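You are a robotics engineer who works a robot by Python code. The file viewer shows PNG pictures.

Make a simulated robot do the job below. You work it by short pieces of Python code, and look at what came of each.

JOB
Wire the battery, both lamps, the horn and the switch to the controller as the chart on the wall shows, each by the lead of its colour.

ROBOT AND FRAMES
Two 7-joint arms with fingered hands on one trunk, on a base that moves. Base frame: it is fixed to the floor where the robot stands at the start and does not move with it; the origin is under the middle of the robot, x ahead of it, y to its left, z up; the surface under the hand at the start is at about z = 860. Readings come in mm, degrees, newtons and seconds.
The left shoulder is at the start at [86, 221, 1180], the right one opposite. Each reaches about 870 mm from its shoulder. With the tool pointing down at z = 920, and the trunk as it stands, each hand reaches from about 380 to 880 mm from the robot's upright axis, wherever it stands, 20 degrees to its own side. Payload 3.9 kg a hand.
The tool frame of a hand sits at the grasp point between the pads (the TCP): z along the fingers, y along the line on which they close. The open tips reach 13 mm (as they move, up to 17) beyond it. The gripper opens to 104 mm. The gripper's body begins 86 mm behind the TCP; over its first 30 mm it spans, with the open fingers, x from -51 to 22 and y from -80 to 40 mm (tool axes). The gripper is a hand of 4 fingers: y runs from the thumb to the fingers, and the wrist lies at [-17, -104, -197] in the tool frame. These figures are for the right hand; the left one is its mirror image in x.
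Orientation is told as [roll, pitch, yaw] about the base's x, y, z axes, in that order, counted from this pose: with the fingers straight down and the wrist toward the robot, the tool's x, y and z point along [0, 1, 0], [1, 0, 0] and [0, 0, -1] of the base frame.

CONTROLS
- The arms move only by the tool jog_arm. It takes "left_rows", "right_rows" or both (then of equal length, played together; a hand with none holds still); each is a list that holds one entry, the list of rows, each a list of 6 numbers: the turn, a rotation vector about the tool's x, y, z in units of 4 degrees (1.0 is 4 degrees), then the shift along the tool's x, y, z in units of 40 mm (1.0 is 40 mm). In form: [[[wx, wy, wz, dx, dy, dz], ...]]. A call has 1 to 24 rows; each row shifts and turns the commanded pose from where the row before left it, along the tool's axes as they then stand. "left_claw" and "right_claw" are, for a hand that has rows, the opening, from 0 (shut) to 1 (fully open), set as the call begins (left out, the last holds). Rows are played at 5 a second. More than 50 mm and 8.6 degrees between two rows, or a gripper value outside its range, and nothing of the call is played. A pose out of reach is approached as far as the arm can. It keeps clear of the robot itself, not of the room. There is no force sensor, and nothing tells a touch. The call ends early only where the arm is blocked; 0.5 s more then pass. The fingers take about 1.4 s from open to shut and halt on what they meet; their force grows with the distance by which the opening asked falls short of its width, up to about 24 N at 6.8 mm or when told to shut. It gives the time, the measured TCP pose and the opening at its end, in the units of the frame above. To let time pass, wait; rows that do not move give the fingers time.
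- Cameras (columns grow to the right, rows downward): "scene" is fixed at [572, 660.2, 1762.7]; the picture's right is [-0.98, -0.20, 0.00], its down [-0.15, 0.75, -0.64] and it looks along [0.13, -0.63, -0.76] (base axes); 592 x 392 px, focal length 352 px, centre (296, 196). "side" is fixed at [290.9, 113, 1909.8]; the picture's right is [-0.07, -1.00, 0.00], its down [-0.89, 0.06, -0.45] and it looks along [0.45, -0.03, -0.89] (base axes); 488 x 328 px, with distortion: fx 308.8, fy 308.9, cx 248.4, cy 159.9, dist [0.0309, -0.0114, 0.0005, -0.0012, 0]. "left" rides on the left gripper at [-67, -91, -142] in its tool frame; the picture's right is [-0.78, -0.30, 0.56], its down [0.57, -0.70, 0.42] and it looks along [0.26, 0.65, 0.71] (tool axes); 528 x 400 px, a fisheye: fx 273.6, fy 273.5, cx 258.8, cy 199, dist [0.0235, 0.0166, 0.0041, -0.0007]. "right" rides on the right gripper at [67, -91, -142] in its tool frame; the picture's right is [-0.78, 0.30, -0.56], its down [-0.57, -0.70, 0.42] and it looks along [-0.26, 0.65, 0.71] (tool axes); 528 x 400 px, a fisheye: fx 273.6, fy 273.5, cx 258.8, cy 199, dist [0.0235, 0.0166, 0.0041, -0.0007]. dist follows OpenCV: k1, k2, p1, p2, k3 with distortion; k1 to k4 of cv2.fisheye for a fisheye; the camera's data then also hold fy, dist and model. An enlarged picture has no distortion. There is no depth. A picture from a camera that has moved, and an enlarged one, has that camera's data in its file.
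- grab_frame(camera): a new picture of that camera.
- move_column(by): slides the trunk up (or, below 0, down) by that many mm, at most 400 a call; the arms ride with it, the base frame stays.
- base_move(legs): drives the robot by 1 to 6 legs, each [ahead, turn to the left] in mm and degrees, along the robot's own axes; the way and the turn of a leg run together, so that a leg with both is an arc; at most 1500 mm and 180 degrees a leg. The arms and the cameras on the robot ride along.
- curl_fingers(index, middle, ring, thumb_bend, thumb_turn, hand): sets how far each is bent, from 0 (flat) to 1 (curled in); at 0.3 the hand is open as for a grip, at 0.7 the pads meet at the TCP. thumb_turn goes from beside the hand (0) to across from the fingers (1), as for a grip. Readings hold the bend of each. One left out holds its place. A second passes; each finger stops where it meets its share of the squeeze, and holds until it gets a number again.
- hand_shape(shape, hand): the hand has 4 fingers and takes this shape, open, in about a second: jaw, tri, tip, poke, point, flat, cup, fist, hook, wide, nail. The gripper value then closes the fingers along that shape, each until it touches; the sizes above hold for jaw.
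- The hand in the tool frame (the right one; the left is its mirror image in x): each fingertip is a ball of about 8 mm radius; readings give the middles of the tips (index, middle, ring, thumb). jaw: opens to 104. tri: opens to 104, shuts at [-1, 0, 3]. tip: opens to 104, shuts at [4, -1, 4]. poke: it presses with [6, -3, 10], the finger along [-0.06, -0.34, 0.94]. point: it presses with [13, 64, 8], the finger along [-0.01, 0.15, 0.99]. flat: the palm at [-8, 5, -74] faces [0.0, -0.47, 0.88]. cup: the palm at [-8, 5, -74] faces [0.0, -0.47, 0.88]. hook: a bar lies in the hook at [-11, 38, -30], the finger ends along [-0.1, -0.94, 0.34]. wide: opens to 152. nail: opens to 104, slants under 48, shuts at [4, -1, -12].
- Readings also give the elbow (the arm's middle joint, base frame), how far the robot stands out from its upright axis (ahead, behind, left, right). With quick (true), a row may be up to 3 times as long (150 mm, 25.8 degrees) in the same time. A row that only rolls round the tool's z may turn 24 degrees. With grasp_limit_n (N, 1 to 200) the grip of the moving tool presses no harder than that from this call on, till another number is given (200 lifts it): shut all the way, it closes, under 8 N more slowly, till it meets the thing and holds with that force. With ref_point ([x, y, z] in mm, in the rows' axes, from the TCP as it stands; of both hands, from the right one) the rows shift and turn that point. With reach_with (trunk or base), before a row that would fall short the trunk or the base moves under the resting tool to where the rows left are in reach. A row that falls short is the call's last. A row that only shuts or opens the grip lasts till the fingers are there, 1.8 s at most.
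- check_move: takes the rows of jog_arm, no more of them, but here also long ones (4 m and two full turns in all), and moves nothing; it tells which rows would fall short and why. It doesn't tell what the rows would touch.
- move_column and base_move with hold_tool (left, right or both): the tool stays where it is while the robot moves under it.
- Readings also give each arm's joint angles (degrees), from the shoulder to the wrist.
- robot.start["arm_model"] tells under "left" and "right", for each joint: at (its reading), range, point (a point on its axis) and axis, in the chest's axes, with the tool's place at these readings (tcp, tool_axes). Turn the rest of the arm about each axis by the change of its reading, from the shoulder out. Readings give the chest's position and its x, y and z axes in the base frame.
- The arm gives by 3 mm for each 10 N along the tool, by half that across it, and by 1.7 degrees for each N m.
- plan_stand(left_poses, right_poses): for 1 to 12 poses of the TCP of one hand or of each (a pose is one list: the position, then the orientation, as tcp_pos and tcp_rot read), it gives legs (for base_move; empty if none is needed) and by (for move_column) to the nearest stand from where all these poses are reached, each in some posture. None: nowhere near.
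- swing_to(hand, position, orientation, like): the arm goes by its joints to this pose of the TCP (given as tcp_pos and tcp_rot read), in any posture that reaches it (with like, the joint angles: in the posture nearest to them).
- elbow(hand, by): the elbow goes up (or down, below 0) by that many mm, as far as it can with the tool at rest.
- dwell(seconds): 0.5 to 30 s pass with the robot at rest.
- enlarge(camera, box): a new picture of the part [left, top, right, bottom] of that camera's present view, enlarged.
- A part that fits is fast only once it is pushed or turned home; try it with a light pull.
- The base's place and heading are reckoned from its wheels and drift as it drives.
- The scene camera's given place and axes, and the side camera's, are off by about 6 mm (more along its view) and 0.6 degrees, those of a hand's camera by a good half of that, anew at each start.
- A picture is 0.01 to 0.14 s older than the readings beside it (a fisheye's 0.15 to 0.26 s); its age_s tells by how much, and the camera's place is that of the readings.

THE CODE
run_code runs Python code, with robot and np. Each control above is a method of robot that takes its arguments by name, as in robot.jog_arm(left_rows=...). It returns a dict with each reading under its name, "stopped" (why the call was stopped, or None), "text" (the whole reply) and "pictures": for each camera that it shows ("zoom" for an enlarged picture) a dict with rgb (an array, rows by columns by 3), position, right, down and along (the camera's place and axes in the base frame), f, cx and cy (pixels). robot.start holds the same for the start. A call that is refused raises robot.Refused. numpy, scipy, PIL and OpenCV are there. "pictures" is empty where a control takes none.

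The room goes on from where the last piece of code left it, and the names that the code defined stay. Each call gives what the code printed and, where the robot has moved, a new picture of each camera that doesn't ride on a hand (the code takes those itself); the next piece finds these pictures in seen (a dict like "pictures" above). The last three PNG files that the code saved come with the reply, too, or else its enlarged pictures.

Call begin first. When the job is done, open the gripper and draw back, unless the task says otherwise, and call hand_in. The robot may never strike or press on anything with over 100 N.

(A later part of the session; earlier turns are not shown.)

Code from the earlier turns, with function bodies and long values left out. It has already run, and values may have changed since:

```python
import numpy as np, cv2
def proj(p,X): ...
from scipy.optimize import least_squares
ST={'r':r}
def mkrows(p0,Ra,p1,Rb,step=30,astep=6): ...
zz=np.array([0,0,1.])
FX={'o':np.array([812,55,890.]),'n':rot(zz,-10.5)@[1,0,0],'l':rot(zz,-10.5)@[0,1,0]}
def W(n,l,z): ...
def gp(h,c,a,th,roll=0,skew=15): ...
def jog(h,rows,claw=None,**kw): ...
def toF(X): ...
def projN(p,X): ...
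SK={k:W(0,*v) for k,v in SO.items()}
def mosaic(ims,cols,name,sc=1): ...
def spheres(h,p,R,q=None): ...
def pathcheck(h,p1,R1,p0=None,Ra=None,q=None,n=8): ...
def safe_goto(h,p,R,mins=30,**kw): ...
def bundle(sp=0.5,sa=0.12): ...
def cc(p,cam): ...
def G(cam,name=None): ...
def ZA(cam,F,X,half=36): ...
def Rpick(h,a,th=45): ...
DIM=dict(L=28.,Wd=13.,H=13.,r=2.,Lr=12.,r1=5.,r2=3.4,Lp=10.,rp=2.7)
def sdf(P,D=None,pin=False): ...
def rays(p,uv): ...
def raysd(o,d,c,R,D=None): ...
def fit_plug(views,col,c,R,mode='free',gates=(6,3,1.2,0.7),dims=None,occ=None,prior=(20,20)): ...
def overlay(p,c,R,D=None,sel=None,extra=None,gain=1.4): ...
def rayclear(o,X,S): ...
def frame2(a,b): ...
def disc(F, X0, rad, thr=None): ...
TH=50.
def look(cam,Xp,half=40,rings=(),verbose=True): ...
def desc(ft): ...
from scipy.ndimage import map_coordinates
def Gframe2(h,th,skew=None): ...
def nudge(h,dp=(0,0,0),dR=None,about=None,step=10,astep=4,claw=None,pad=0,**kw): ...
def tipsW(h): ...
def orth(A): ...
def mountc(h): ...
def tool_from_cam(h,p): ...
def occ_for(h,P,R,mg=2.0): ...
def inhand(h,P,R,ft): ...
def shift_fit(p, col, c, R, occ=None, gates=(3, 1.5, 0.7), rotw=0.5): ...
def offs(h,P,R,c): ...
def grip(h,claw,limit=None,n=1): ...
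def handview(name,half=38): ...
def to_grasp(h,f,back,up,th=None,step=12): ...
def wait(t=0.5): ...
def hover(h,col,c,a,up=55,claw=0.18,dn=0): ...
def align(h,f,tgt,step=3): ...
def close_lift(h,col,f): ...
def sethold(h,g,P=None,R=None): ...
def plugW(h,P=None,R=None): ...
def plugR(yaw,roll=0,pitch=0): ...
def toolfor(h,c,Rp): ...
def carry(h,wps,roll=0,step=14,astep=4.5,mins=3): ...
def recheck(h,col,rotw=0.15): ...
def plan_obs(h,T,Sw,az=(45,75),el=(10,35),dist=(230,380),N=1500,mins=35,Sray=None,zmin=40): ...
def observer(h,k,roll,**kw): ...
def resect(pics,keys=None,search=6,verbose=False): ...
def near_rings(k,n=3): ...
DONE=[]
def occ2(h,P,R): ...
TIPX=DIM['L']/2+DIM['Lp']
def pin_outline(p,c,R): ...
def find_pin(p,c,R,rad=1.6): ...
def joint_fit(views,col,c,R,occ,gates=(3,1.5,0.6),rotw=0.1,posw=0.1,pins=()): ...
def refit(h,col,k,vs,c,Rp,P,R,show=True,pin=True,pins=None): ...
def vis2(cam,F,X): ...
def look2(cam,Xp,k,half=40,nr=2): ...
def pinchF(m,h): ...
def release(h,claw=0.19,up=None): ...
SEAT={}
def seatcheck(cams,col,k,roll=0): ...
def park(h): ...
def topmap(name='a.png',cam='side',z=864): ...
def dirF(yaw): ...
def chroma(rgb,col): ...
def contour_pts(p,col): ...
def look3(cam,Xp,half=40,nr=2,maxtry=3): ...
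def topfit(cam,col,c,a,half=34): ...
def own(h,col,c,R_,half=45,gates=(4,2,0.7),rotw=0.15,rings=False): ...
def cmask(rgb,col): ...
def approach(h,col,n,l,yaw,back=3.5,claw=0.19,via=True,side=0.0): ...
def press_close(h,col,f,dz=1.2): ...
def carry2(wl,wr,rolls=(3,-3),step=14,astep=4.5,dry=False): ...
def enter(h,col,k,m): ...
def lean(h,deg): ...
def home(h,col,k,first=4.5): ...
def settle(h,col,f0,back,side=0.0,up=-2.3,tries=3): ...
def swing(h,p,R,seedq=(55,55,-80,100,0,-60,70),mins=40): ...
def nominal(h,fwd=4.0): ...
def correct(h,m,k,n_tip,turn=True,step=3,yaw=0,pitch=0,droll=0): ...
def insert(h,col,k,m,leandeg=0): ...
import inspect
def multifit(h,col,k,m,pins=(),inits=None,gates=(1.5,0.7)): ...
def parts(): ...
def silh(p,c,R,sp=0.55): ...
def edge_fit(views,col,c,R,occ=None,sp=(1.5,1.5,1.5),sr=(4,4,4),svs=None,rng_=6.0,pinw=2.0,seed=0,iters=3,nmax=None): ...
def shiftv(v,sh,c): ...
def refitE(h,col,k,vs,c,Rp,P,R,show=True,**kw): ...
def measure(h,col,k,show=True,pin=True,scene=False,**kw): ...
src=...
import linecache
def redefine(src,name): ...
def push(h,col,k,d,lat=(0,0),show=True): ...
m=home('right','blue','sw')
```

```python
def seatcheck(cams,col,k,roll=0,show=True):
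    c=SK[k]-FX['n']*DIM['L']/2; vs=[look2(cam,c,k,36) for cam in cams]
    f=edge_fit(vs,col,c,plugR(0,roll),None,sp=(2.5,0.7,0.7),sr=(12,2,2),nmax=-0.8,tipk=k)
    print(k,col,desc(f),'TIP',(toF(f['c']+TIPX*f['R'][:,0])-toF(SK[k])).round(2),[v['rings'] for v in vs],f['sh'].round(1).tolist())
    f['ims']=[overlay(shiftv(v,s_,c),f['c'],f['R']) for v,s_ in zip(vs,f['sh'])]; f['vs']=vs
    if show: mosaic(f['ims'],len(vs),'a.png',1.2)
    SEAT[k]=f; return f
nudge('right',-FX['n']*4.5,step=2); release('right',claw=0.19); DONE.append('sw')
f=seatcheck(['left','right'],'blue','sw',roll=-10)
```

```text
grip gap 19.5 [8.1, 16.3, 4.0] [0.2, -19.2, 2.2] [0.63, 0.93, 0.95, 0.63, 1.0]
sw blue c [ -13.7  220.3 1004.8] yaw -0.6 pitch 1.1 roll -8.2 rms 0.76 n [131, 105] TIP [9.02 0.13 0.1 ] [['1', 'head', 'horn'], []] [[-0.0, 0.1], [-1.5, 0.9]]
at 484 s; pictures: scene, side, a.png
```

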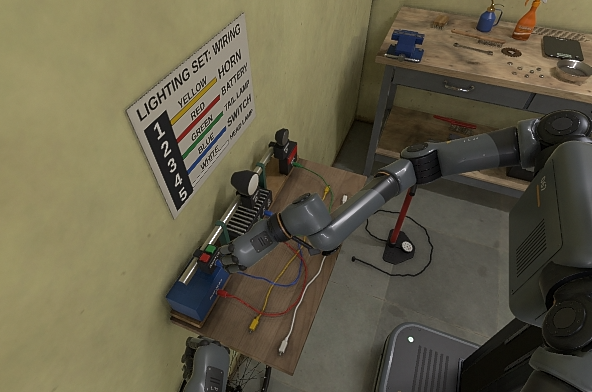

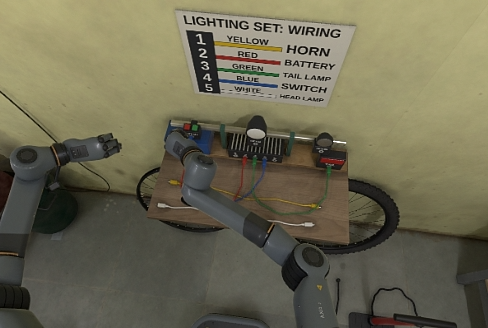

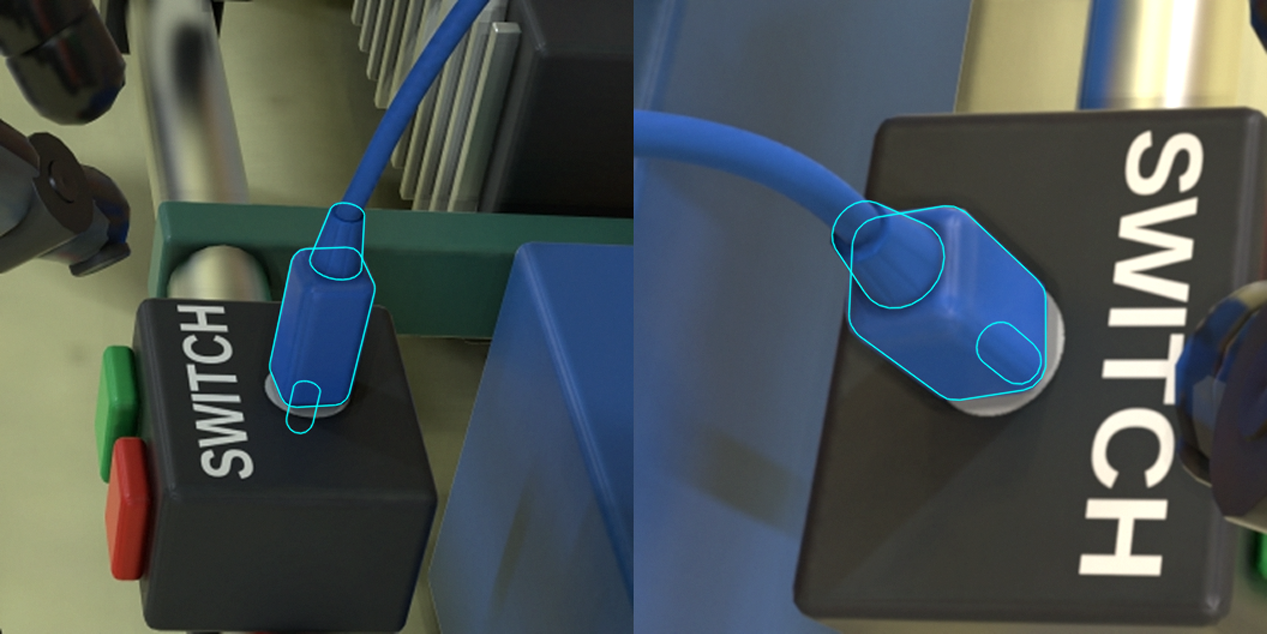

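```python
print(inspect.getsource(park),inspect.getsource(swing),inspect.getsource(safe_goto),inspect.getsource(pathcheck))
nudge('right',zz*30-FX['n']*50,step=15)
safe_goto('right',*gp('right',W(-150,0,1070),dirF(-15),TH),mins=15)
safe_goto('right',*gp('right',W(-150,-290,1050),dirF(-45),TH),mins=15)
park('right'); wait(); topmap()
```

```text
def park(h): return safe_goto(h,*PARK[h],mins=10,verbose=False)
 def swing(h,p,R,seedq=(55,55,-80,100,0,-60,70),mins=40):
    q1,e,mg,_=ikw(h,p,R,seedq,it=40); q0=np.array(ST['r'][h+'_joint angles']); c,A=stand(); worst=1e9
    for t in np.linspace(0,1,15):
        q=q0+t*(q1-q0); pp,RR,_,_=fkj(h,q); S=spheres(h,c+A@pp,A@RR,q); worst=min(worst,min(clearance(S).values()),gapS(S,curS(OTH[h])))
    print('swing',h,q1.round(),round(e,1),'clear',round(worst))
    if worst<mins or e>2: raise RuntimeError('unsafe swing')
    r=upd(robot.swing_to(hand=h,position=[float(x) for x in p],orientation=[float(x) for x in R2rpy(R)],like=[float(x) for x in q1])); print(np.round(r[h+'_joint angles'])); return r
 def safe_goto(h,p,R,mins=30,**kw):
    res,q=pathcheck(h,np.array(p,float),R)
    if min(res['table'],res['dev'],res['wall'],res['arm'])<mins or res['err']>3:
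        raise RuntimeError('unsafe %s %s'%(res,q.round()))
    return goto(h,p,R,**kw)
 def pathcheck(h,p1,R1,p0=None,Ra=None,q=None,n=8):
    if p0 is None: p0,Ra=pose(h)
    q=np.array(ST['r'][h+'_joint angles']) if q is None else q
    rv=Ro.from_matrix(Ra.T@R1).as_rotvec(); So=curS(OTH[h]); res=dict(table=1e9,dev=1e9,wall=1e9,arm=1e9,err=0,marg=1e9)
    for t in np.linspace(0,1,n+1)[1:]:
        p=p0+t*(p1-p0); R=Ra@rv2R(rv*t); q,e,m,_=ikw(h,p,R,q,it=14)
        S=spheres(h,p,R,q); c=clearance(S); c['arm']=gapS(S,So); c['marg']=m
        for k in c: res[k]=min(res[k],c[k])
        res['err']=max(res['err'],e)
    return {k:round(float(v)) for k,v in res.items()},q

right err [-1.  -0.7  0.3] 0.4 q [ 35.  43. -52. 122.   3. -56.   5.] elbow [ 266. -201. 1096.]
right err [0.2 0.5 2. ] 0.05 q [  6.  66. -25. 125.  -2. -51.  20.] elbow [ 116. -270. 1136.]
at 492 s; pictures: scene, side, a.png
```

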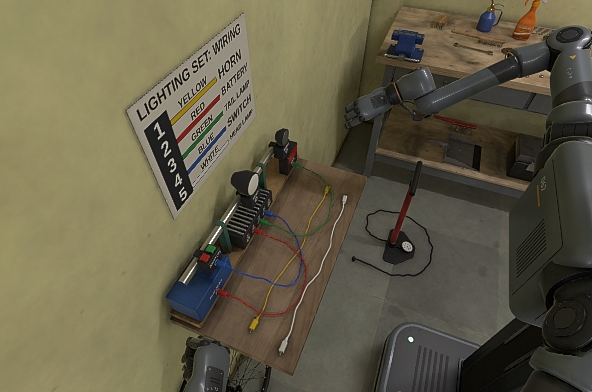

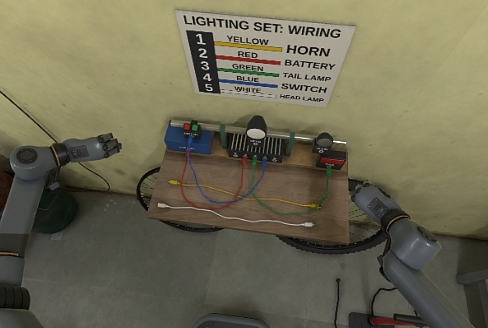

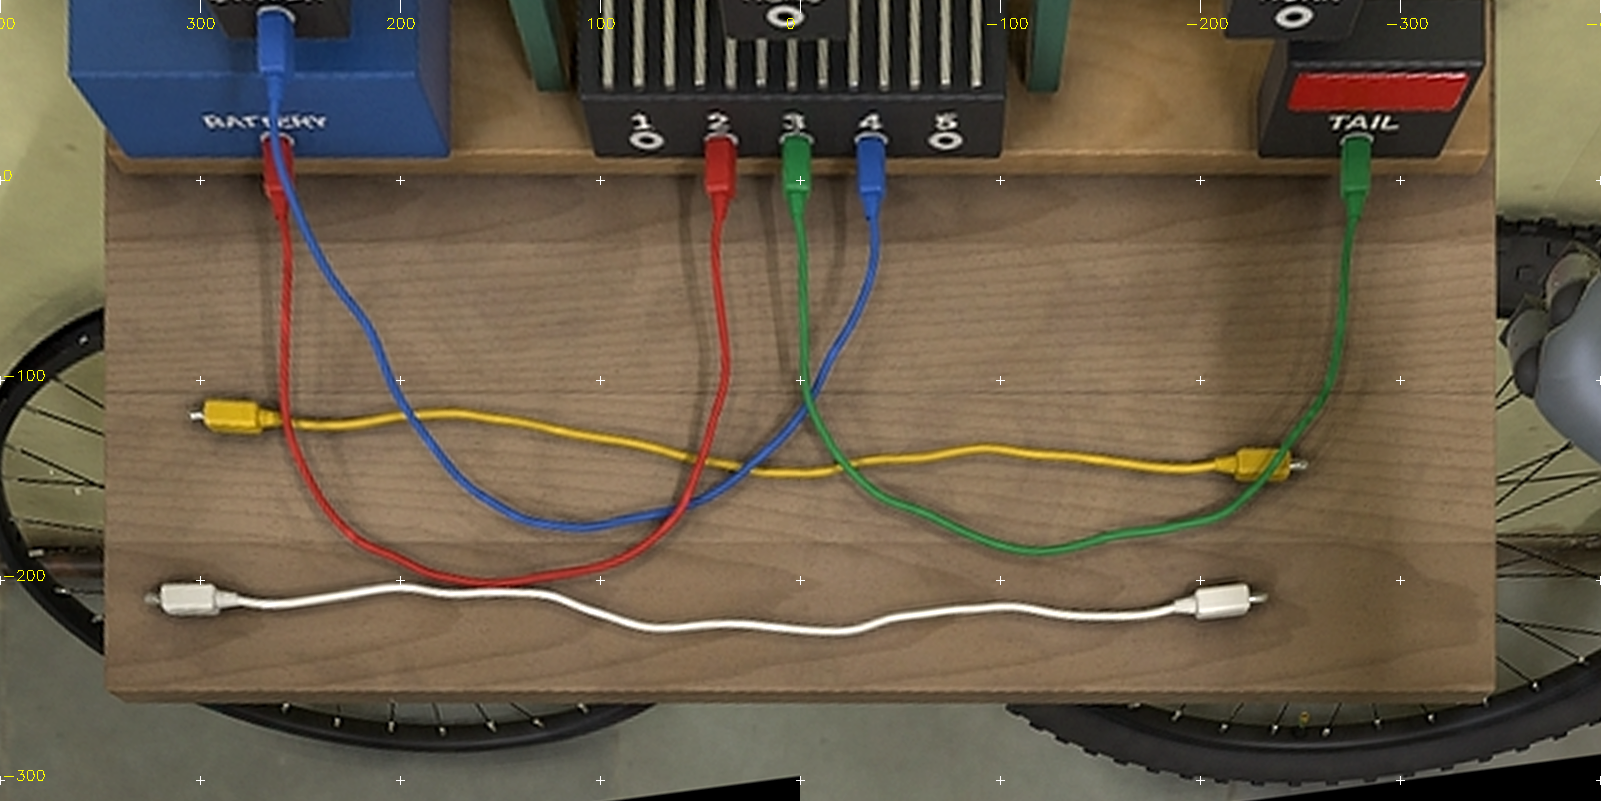

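```python
from scipy.ndimage import distance_transform_edt
def leadviews():
    out={}
    for cam,hw in (('side',62),('scene',60)):
        F=G(cam); ps=[]
        for X in (W(-90,190,900),W(-90,-150,900)):
            u,v=proj(F,X); ps.append(cc(robot.enlarge(camera=cam,box=[int(u-hw),int(v-hw),int(u+hw),int(v+hw)])['pictures']['zoom'],cam))
        out[cam]=ps
    return out
def hsvmask(rgb,col):
    h=cv2.cvtColor(cv2.GaussianBlur(rgb,(0,0),0.8),cv2.COLOR_RGB2HSV).astype(int); H,S,V=h[...,0],h[...,1],h[...,2]
    return {'blue':(abs(H-112)<14)&(S>100)&(V>60),'red':((H<5)|(H>172))&(S>150)&(V>60),'green':(abs(H-65)<22)&(S>90)&(V>40),'yellow':(abs(H-23)<7)&(S>175)&(V>80),'white':(S<55)&(V>150)}[col]
def leadfit(LV,col,init,N=40,Ltot=480):
    DT={cam:[distance_transform_edt(~hsvmask(p['rgb'],col))-distance_transform_edt(hsvmask(p['rgb'],col)).clip(0,2) for p in ps] for cam,ps in LV.items()}
    init=np.array(init,float); s=np.r_[0,np.cumsum(np.linalg.norm(np.diff(init,axis=0),axis=1))]; t=np.linspace(0,s[-1],N)
    X0=np.column_stack([np.interp(t,s,init[:,k]) for k in range(3)]); O=W(0,0,0); B=np.column_stack([FX['n'],FX['l'],zz])
    def f(x):
        X=np.vstack([X0[:1],x.reshape(-1,3),X0[-1:]]); Xw=O+X@B.T; r=[]
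        for cam,ps in LV.items():
            best=np.full(N,np.nan)
            for p,D in zip(ps,DT[cam]):
                uv=projN(p,Xw); ok=(uv.min(1)>2)&(uv[:,0]<D.shape[1]-3)&(uv[:,1]<D.shape[0]-3); d=map_coordinates(D,[uv[:,1],uv[:,0]],order=1,mode='nearest')+2
                best=np.where(ok&np.isnan(best),d,best)
            r.append(np.nan_to_num(best)*0.5)
        dl=np.linalg.norm(np.diff(X,axis=0),axis=1)
        return np.concatenate(r+[np.diff(X,2,axis=0).ravel()*0.5,(dl-dl.mean())*1.0,np.minimum(X[:,2]-862.5,0)*2])
    x=least_squares(f,X0[1:-1].ravel(),loss='soft_l1',f_scale=3,max_nfev=60).x
    X=np.vstack([X0[:1],x.reshape(-1,3),X0[-1:]]); print(col,'len',np.linalg.norm(np.diff(X,axis=0),axis=1).sum().round()); return X
def showleads(LV,Xs):
    ims=[]; O=W(0,0,0); B=np.column_stack([FX['n'],FX['l'],zz])
    for cam,ps in LV.items():
        for p in ps:
            im=p['rgb'].copy()
            for X in Xs:
                for u,v in projN(p,O+X@B.T): cv2.circle(im,(int(u),int(v)),1,(255,255,255),-1)
            ims.append(im)
    mosaic(ims,4,'a.png',1.0)
LV=leadviews(); LEAD={}
LEAD['red']=leadfit(LV,'red',[(-37,250,902),(-80,253,885),(-130,255,865),(-180,220,863),(-202,150,863),(-185,80,863),(-140,48,866),(-90,36,880),(-37,36,902)])
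LEAD['green']=leadfit(LV,'green',[(-37,0,902),(-80,-2,888),(-120,-10,872),(-160,-45,863),(-185,-115,863),(-168,-205,863),(-120,-255,875),(-80,-266,888),(-37,-270,902)])
LEAD['blue']=leadfit(LV,'blue',[(-37,220,1005),(-80,215,980),(-120,198,920),(-150,175,875),(-172,110,863),(-160,45,863),(-120,0,868),(-80,-28,885),(-37,-36,902)])
for k in LEAD: print(k,LEAD[k][::2].round().astype(int).tolist())
showleads(LV,LEAD.values())
```

```text
red len 471.0
green len 470.0
blue len 470.0
red [[-37, 250, 902], [-60, 247, 898], [-84, 249, 892], [-107, 252, 887], [-130, 252, 880], [-152, 244, 873], [-171, 231, 868], [-185, 211, 864], [-195, 189, 863], [-200, 166, 862], [-200, 142, 863], [-197, 118, 864], [-191, 94, 865], [-180, 73, 868], [-162, 58, 873], [-141, 47, 878], [-119, 39, 884], [-96, 36, 890], [-72, 38, 895], [-49, 38, 900]]
green [[-37, 0, 902], [-61, -2, 898], [-85, -3, 892], [-108, -4, 885], [-130, -11, 879], [-148, -25, 873], [-161, -45, 869], [-170, -67, 866], [-179, -90, 863], [-184, -114, 863], [-183, -138, 864], [-178, -162, 866], [-175, -185, 869], [-168, -208, 871], [-154, -227, 875], [-137, -243, 880], [-117, -255, 885], [-95, -263, 891], [-72, -265, 895], [-49, -267, 899]]
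blue [[-37, 220, 1005], [-60, 220, 996], [-80, 214, 985], [-97, 205, 970], [-112, 195, 954], [-128, 188, 937], [-142, 180, 919], [-154, 170, 901], [-164, 155, 885], [-171, 137, 872], [-174, 114, 864], [-171, 91, 863], [-165, 67, 862], [-157, 45, 864], [-144, 25, 868], [-129, 6, 874], [-110, -9, 881], [-91, -20, 888], [-71, -32, 894], [-49, -36, 900]]
at 492 s; pictures: none, as the robot has not moved
```

```python
def leadgap(S,keys=None):
    F=toF(S[:,:3]); out={}
    for k in (keys or LEAD):
        X=LEAD[k]; t=np.linspace(0,len(X)-1,160); Y=np.column_stack([np.interp(t,np.arange(len(X)),X[:,j]) for j in range(3)])
        out[k]=round(float((np.linalg.norm(F[:,None]-Y[None],axis=2)-S[:,3:4]-2.5).min()))
    return out
for l in (-195,-227):
    print(l,leadgap(spheres('right',*gp('right',W(-143,l,868),dirF(-90),TH))))
swing('right',*gp('right',W(-150,-290,1030),dirF(-45),TH))
safe_goto('right',*gp('right',W(-150,-215,970),dirF(-75),TH),mins=10,verbose=False)
f0=hover('right','yellow',W(-143,-231,866),dirF(-90),claw=0.19)
mosaic([f0['z']['full']['rgb'],f0['im']],2,'a.png',1.3)
```

```text
-195 {'red': 81, 'green': -8, 'blue': 75}
-227 {'red': 107, 'green': -3, 'blue': 92}
swing right [ 47.  92. -79. 124. -13. -46.  61.] 0.0 clear 122
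[ 45.  91. -76. 124. -12. -47.  59.]
right err [ 0.8 -0.4 -0.9] 0.37 q [  48.   44.  -78.   94.   -1. -101.   66.] elbow [ 302. -192. 1126.]
right c [-142.9 -230.7  866. ] yaw -91.2 pitch 0.0 roll 0.0 rms 0.39 n [133] ['horn']
at 498 s; pictures: scene, side, a.png
```

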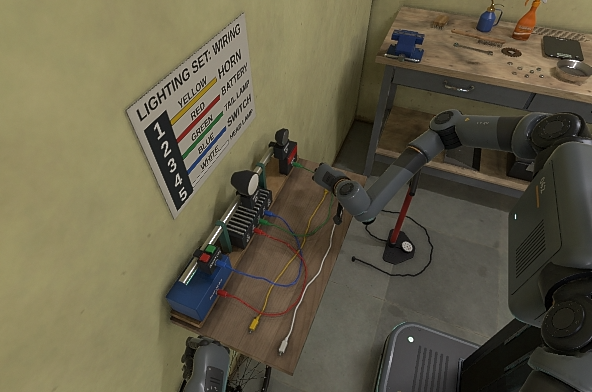

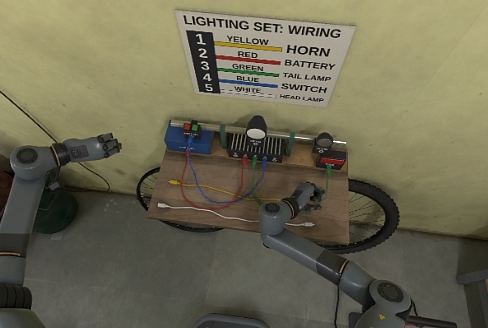

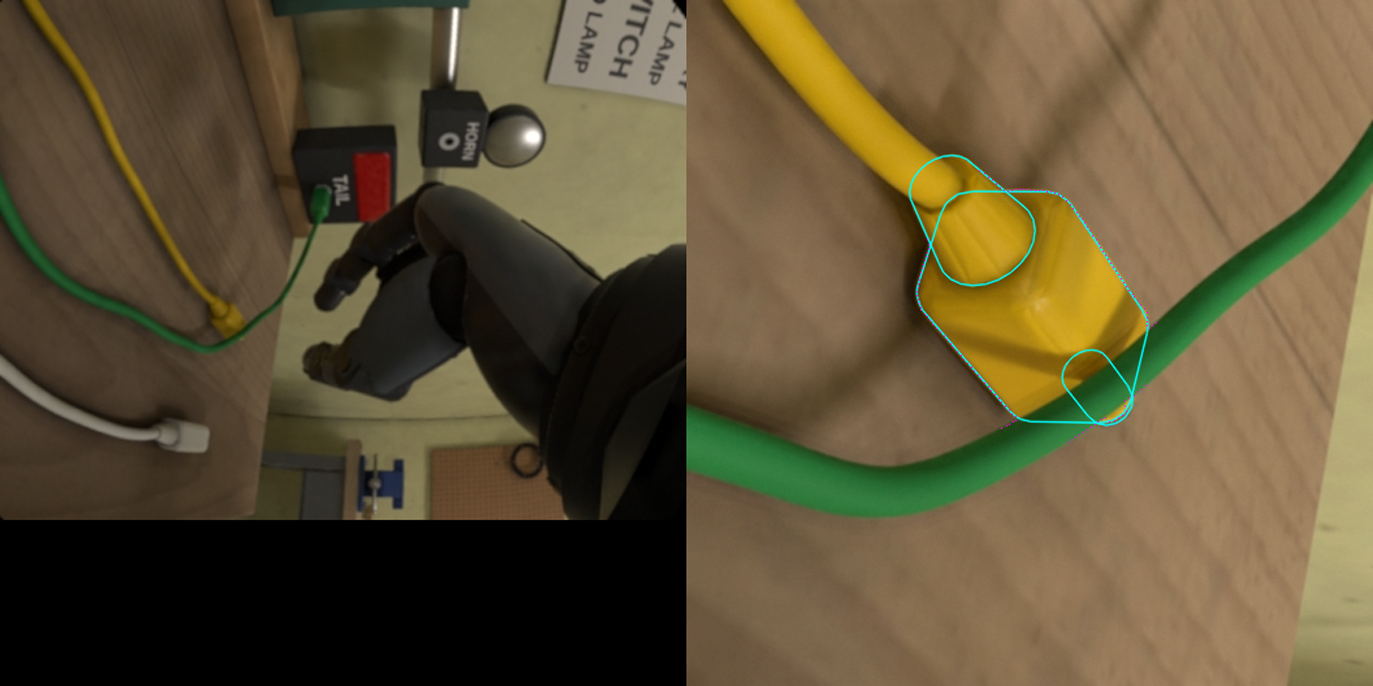

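```python
h='right'
P,R=tool_from_cam(h,f0['z']); a=f0['R'][:,0].copy(); a[2]=0; a/=np.linalg.norm(a)
def tp(back,up,dn=0): return gp(h,f0['c']-back*a+zz*up+FX['n']*dn,a,TH)
for b,dn in ((60,5),(50,5),(40,4),(25,2),(4,0)):
    res,q=pathcheck(h,*tp(b,6,dn)); print(b,res,q.round(),leadgap(spheres(h,*tp(b,6,dn))))
rows=mkrows(P,R,*tp(52,40,5),12,4)+mkrows(*tp(52,40,5),*tp(52,6.5,5),7,4)
jog(h,rows); wait()
z=look(h,f0['c'],70,verbose=False); F=G(h); mosaic([F['rgb'],z['rgb']],2,'a.png',1.3)
```

```text
60 {'table': 3, 'dev': 88, 'wall': 176, 'arm': 379, 'err': 0, 'marg': 14} [ 41.  26. -70.  76. -13. -99.  62.] {'red': 57, 'green': 3, 'blue': 57}
50 {'table': 3, 'dev': 88, 'wall': 176, 'arm': 388, 'err': 0, 'marg': 14} [ 41.  27. -70.  77. -12. -99.  62.] {'red': 64, 'green': 2, 'blue': 61}
40 {'table': 3, 'dev': 89, 'wall': 177, 'arm': 398, 'err': 0, 'marg': 14} [ 40.  29. -70.  79. -12. -99.  62.] {'red': 72, 'green': -1, 'blue': 67}
25 {'table': 3, 'dev': 92, 'wall': 180, 'arm': 413, 'err': 0, 'marg': 14} [ 40.  32. -70.  81. -12. -98.  63.] {'red': 86, 'green': -5, 'blue': 76}
4 {'table': 3, 'dev': 94, 'wall': 182, 'arm': 427, 'err': 0, 'marg': 14} [ 39.  35. -70.  83. -11. -97.  63.] {'red': 104, 'green': -3, 'blue': 89}
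at 500 s; pictures: scene, side, a.png
```

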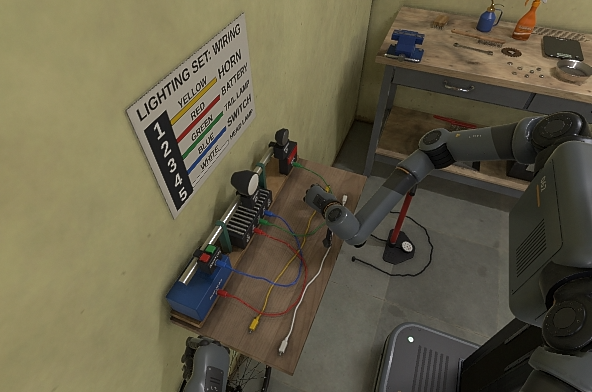

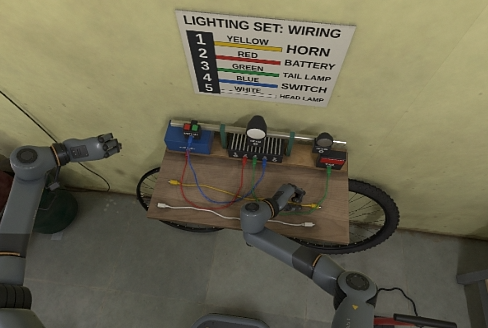

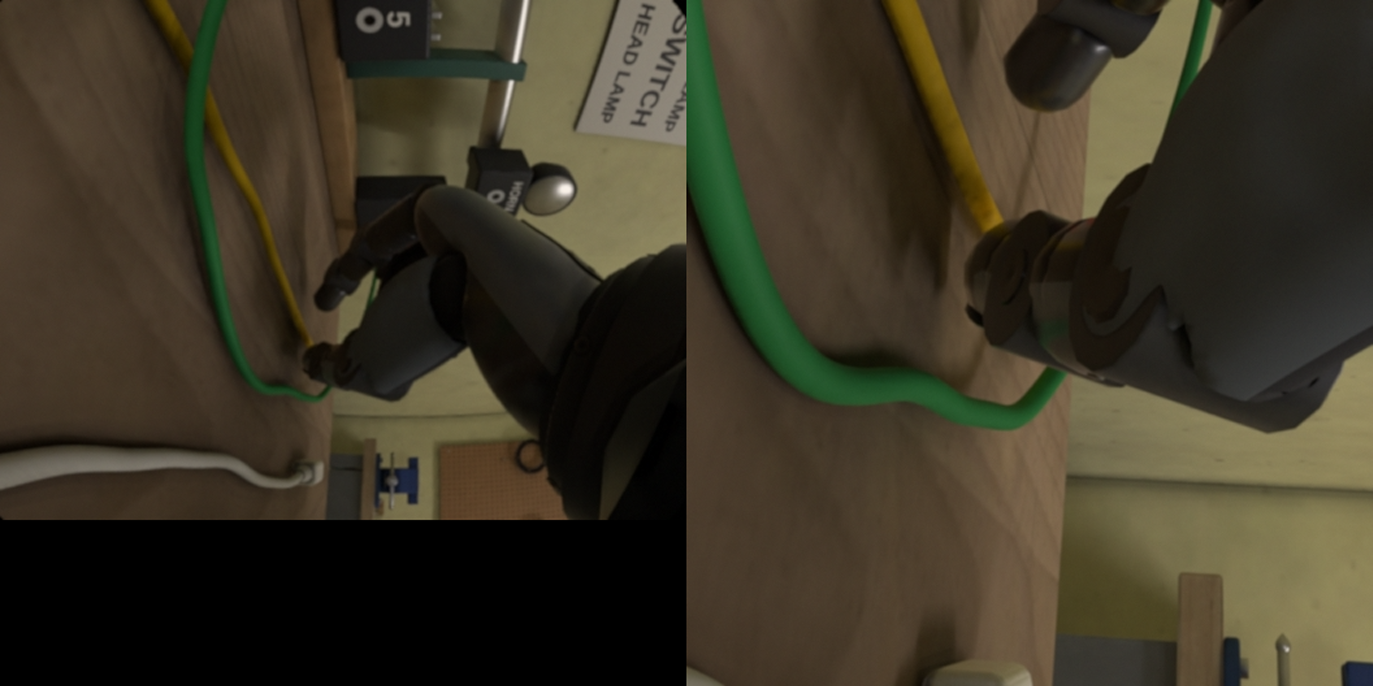

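```python
rows=mkrows(*tp(52,6.5,5),*tp(28,6.0,0),5,4)+mkrows(*tp(28,6.0,0),*tp(5,6.0,0),4,4)
jog(h,rows); wait()
f=own(h,'yellow',f0['c'],f0['R'],rotw=0.5,rings=True); mosaic([f['z']['full']['rgb'],f['im']],2,'a.png',1.3)
```

```text
c [-142.8 -230.7  865.9] yaw -91.0 pitch 0.1 roll 0.1 rms 0.07 n [96] in hand (fwd,left,up) [ 5.7  0.4 -5.9] yaw 0.3 pitch 0.1 roll 0.1 ['horn']
at 503 s; pictures: scene, side, a.png
```

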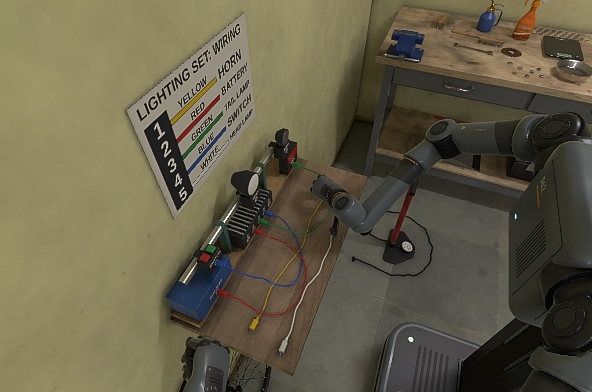

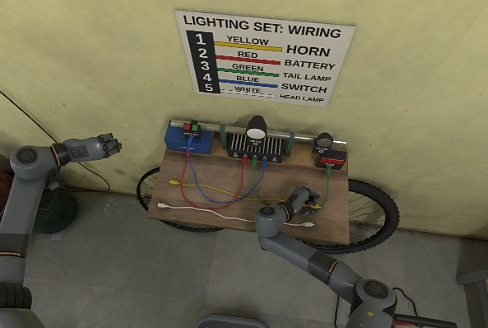

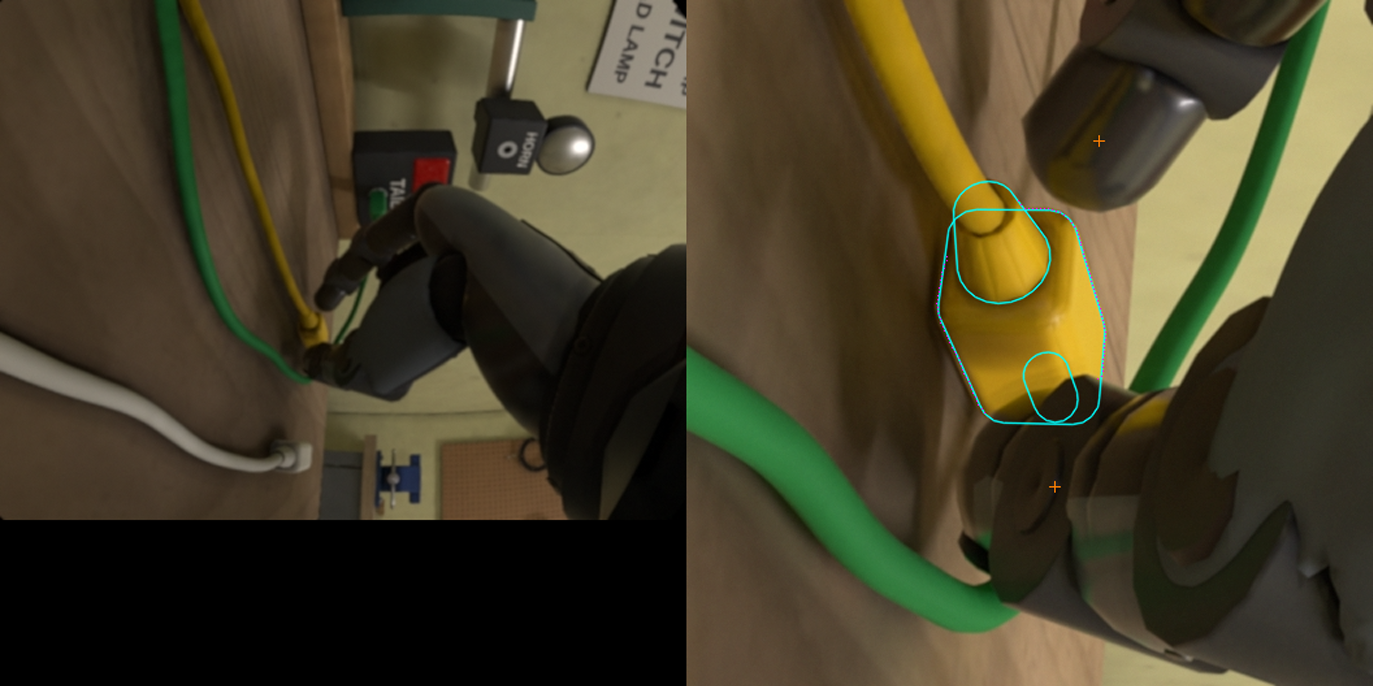

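```python
f=settle(h,'yellow',f,4.5); r=ST['r']; print(r[h+'_fingertips'][0],r[h+'_fingertips'][3],r[h+'_finger_gap'])
S=G('side'); zs=ZA('side',S,f0['c'],60)
mosaic([f['im'],zs['rgb']],2,'a.png',1.3)
```

```text
c [-142.8 -230.6  865.9] yaw -90.9 pitch 0.1 roll 0.2 rms 0.12 n [97] in hand (fwd,left,up) [ 5.7  0.4 -6. ] yaw 0.5 pitch 0.1 roll 0.2 ['horn']
c [-143.1 -230.9  866.2] yaw -91.1 pitch 0.3 roll -0.1 rms 0.11 n [101] in hand (fwd,left,up) [ 4.7  0.5 -3.4] yaw 0.3 pitch 0.2 roll -0.0 ['horn']
c [-142.1 -230.4  866.2] yaw -83.3 pitch -0.5 roll -4.5 rms 0.30 n [87] in hand (fwd,left,up) [ 4.1  1.5 -2.9] yaw 8.0 pitch -0.6 roll -4.3 ['horn']
[8.1, 16.3, 4.0] [-1.1, -19.0, 2.8] 21.3
at 505 s; pictures: scene, side, a.png
```

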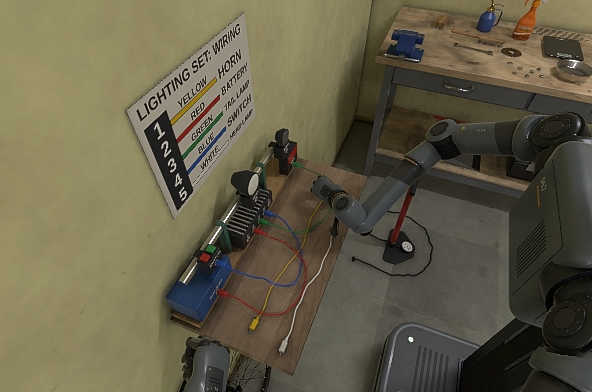

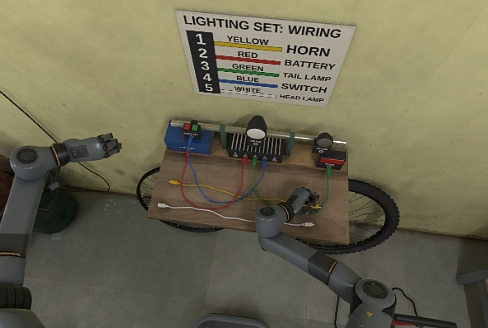

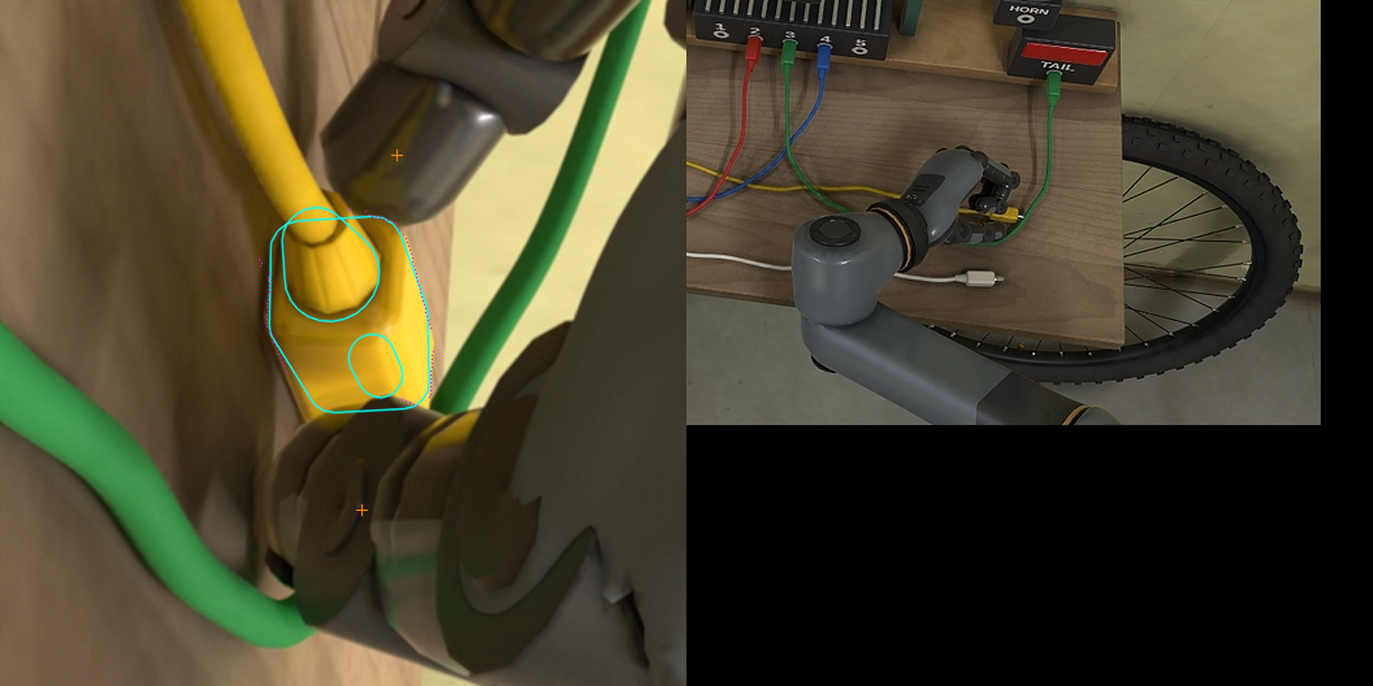

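```python
src=inspect.getsource(edge_fit)
src=src.replace("nmax=None,tipk=None):","nmax=None,tipk=None,hold=None):")
src=src.replace("            return (S[ar,i0]","            if hold is not None: pen=pen+0.9*((X[:,:3]@(B.T@hold))/0.15)**2\n            return (S[ar,i0]")
src=src.replace("mu=x.copy(); Cv=np.diag((sig*spread)**2)","mu=x.copy(); Cv=np.diag((sig*spread)**2)\n        if hold is not None: hb=B.T@hold; Pj=np.eye(len(x)); Pj[:3,:3]-=0.9*np.outer(hb,hb); Cv=Pj@Cv@Pj.T")
redefine(src,'edge_fit')
own_old=own
def own(h,col,c,R_,half=45,gates=None,rotw=0.15,rings=False,sp=2.0):
    z=look3(h,c,half) if rings else look(h,c,half,verbose=False); P,R=tool_from_cam(h,z)
    v=(c-z['position']); v/=np.linalg.norm(v); sr=min(6,0.7/rotw)
    f=edge_fit([z],col,c,R_,occ_for(h,P,R),sp=(sp,)*3,sr=(sr,)*3,svs=[0.02],hold=v); print(desc(f),inhand(h,P,R,f),z.get('rings',''))
    f['P'],f['Rt'],f['z']=P,R,z
    f['im']=overlay(z,f['c'],f['R'],sel=np.clip(f['sel'][0],0,z['rgb'].shape[0]-1),extra=[P+R@np.array(t) for t in np.array(ST['r'][h+'_fingertips'])[[0,3]]],gain=1.2)
    return f
f=own(h,'yellow',f0['c'],f0['R'],rotw=0.5,rings=True); mosaic([f['im']],1,'a.png',1.3)
```

```text
c [-143.3 -231.   866.4] yaw -91.4 pitch 0.4 roll 0.1 rms 0.77 n [79] in hand (fwd,left,up) [ 4.7  0.3 -2.7] yaw -0.1 pitch 0.3 roll 0.2 ['horn']
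at 505 s; pictures: a.png
```

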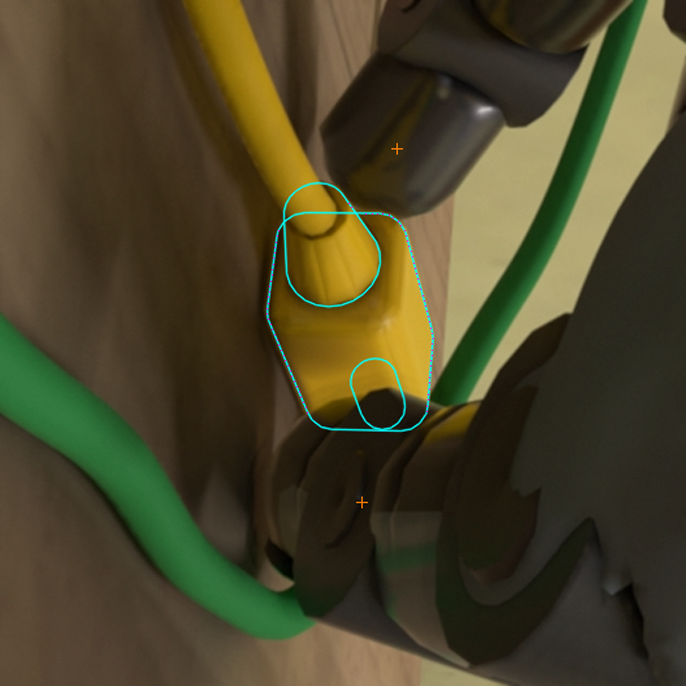

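```python
grip(h,0.04,4,n=6)
nudge(h,zz*4,step=2); d=zz*5-a*20; nudge(h,d,step=4); wait()
g=own(h,'yellow',f['c']+zz*3.5+d,f['R'],rotw=0.3); ims=[g['im']]
o=offs(h,g['P'],g['Rt'],g['c'])
if o[2]>-3.6:
    grip(h,0.0,9,n=3); grip(h,0.0,16,n=3); wait(1.5)
    g=own(h,'yellow',g['c'],g['R'],rotw=0.15); ims.append(g['im']); sethold(h,g)
mosaic(ims,2,'a.png',1.3)
```

```text
grip gap 5.7 [8.7, 10.2, 4.7] [-1.1, -13.9, 2.9] [0.66, 0.98, 1.0, 0.66, 1.0]
c [-144.5 -211.4  873.8] yaw -90.7 pitch 1.2 roll -0.6 rms 0.81 n [63] in hand (fwd,left,up) [ 5.3 -1.5 -2.4] yaw 0.5 pitch 1.2 roll -0.4 
grip gap 7.4 [8.2, 10.5, 5.1] [-0.9, -14.2, 2.8] [0.68, 0.98, 1.0, 0.66, 1.0]
grip gap 7.9 [7.9, 9.2, 4.3] [-1.7, -12.9, 1.8] [0.69, 1.0, 1.0, 0.66, 1.0]
c [-144.3 -211.5  874.4] yaw -89.6 pitch 1.5 roll -3.9 rms 0.86 n [58] in hand (fwd,left,up) [ 5.2 -1.2 -1.7] yaw 1.6 pitch 1.5 roll -3.7
at 513 s; pictures: scene, side, a.png
```

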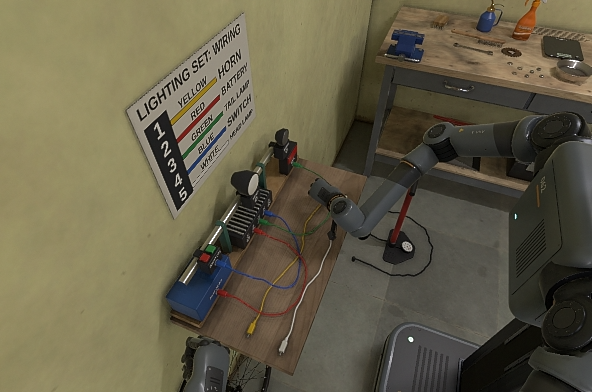

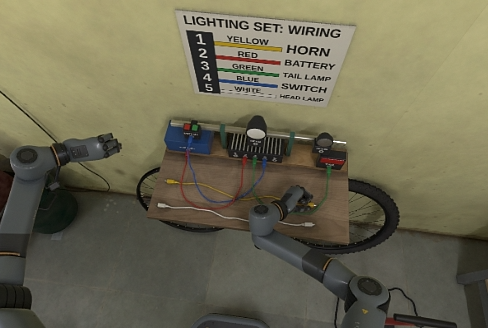

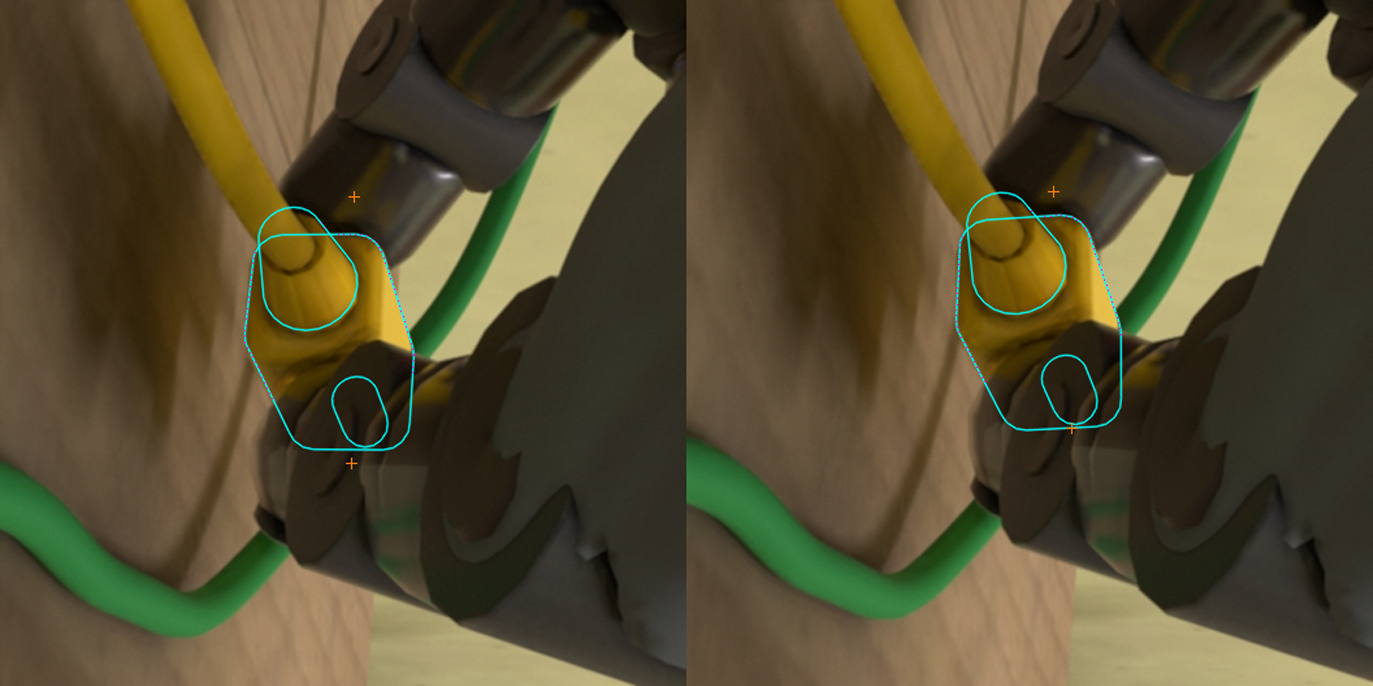

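```python
carry(h,[(-128,-205,878,-90),(-120,-208,930,-88),(-112,-300,955,-85)],roll=-4,step=9); wait(); topmap()
```

```text
carried [-111.7 -300.6  955.3] q [ 49.  56. -75.  98.   3. -90.  62.] gap 4.5
at 518 s; pictures: scene, side, a.png
```

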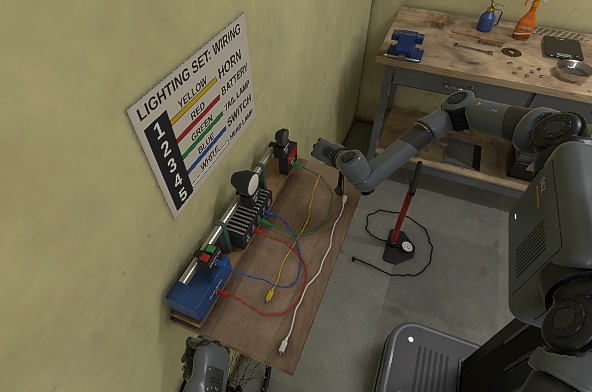

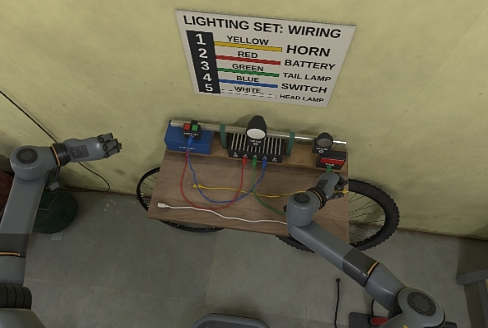

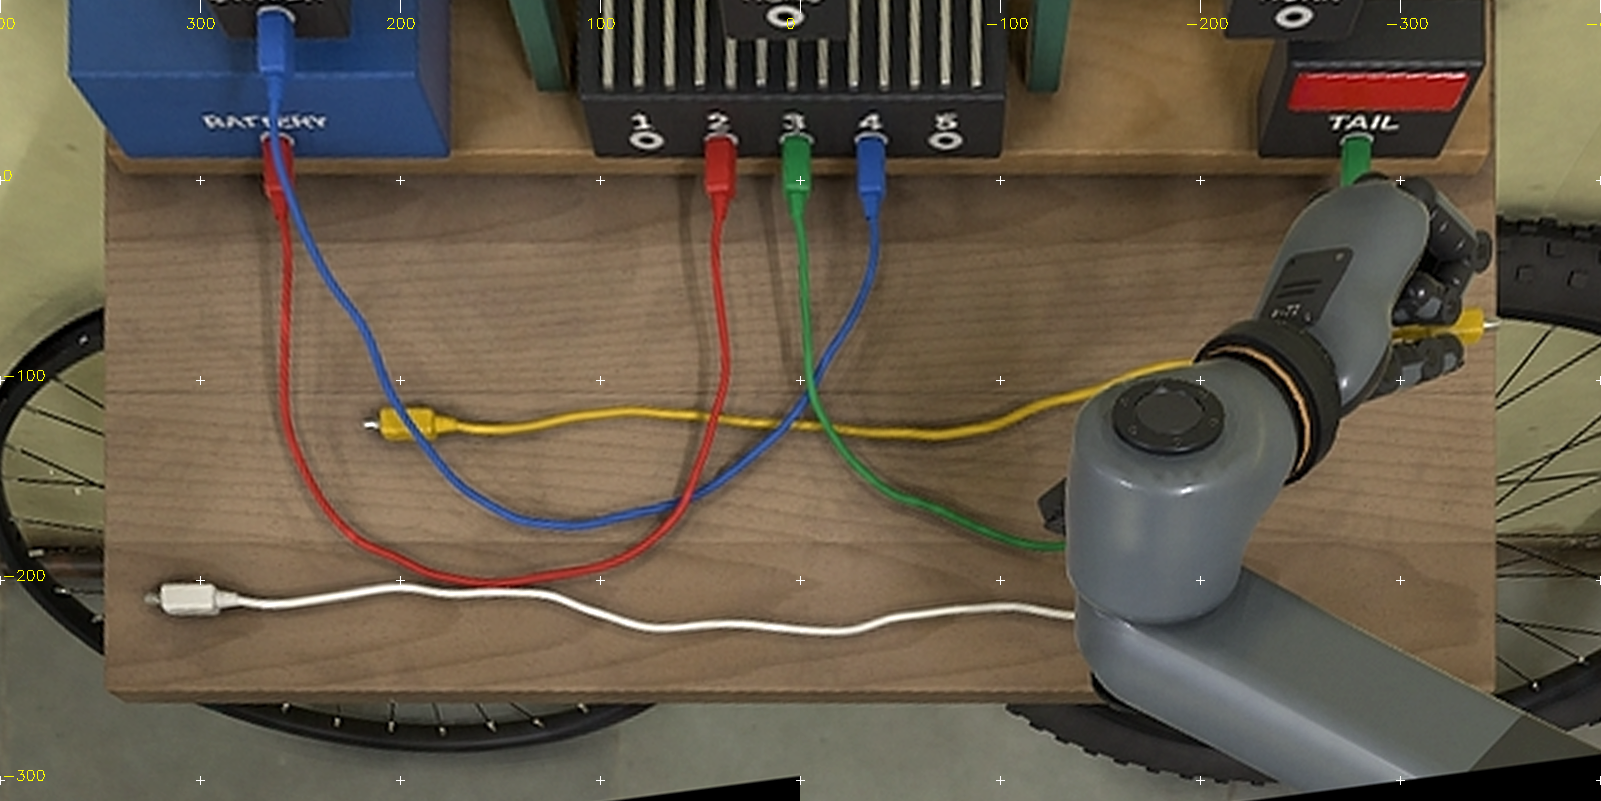

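```python
carry(h,[(-105,-385,975,-80)],roll=-4,step=9); wait(); topmap('b.png')
carry(h,[(-80,-340,1005,-35),(-65,-270,1008,-5),(-60,-220,1006,0)],roll=-4,step=10); wait(); topmap('a.png')
```

```text
carried [-104.6 -384.4  974.4] q [ 45.  70. -71. 101.   2. -75.  59.] gap 4.5
carried [ -60.9 -219.2 1005.2] q [ 36.  72. -54.  88. -34.  17.  53.] gap 4.5
at 526 s; pictures: scene, side, b.png, a.png
```

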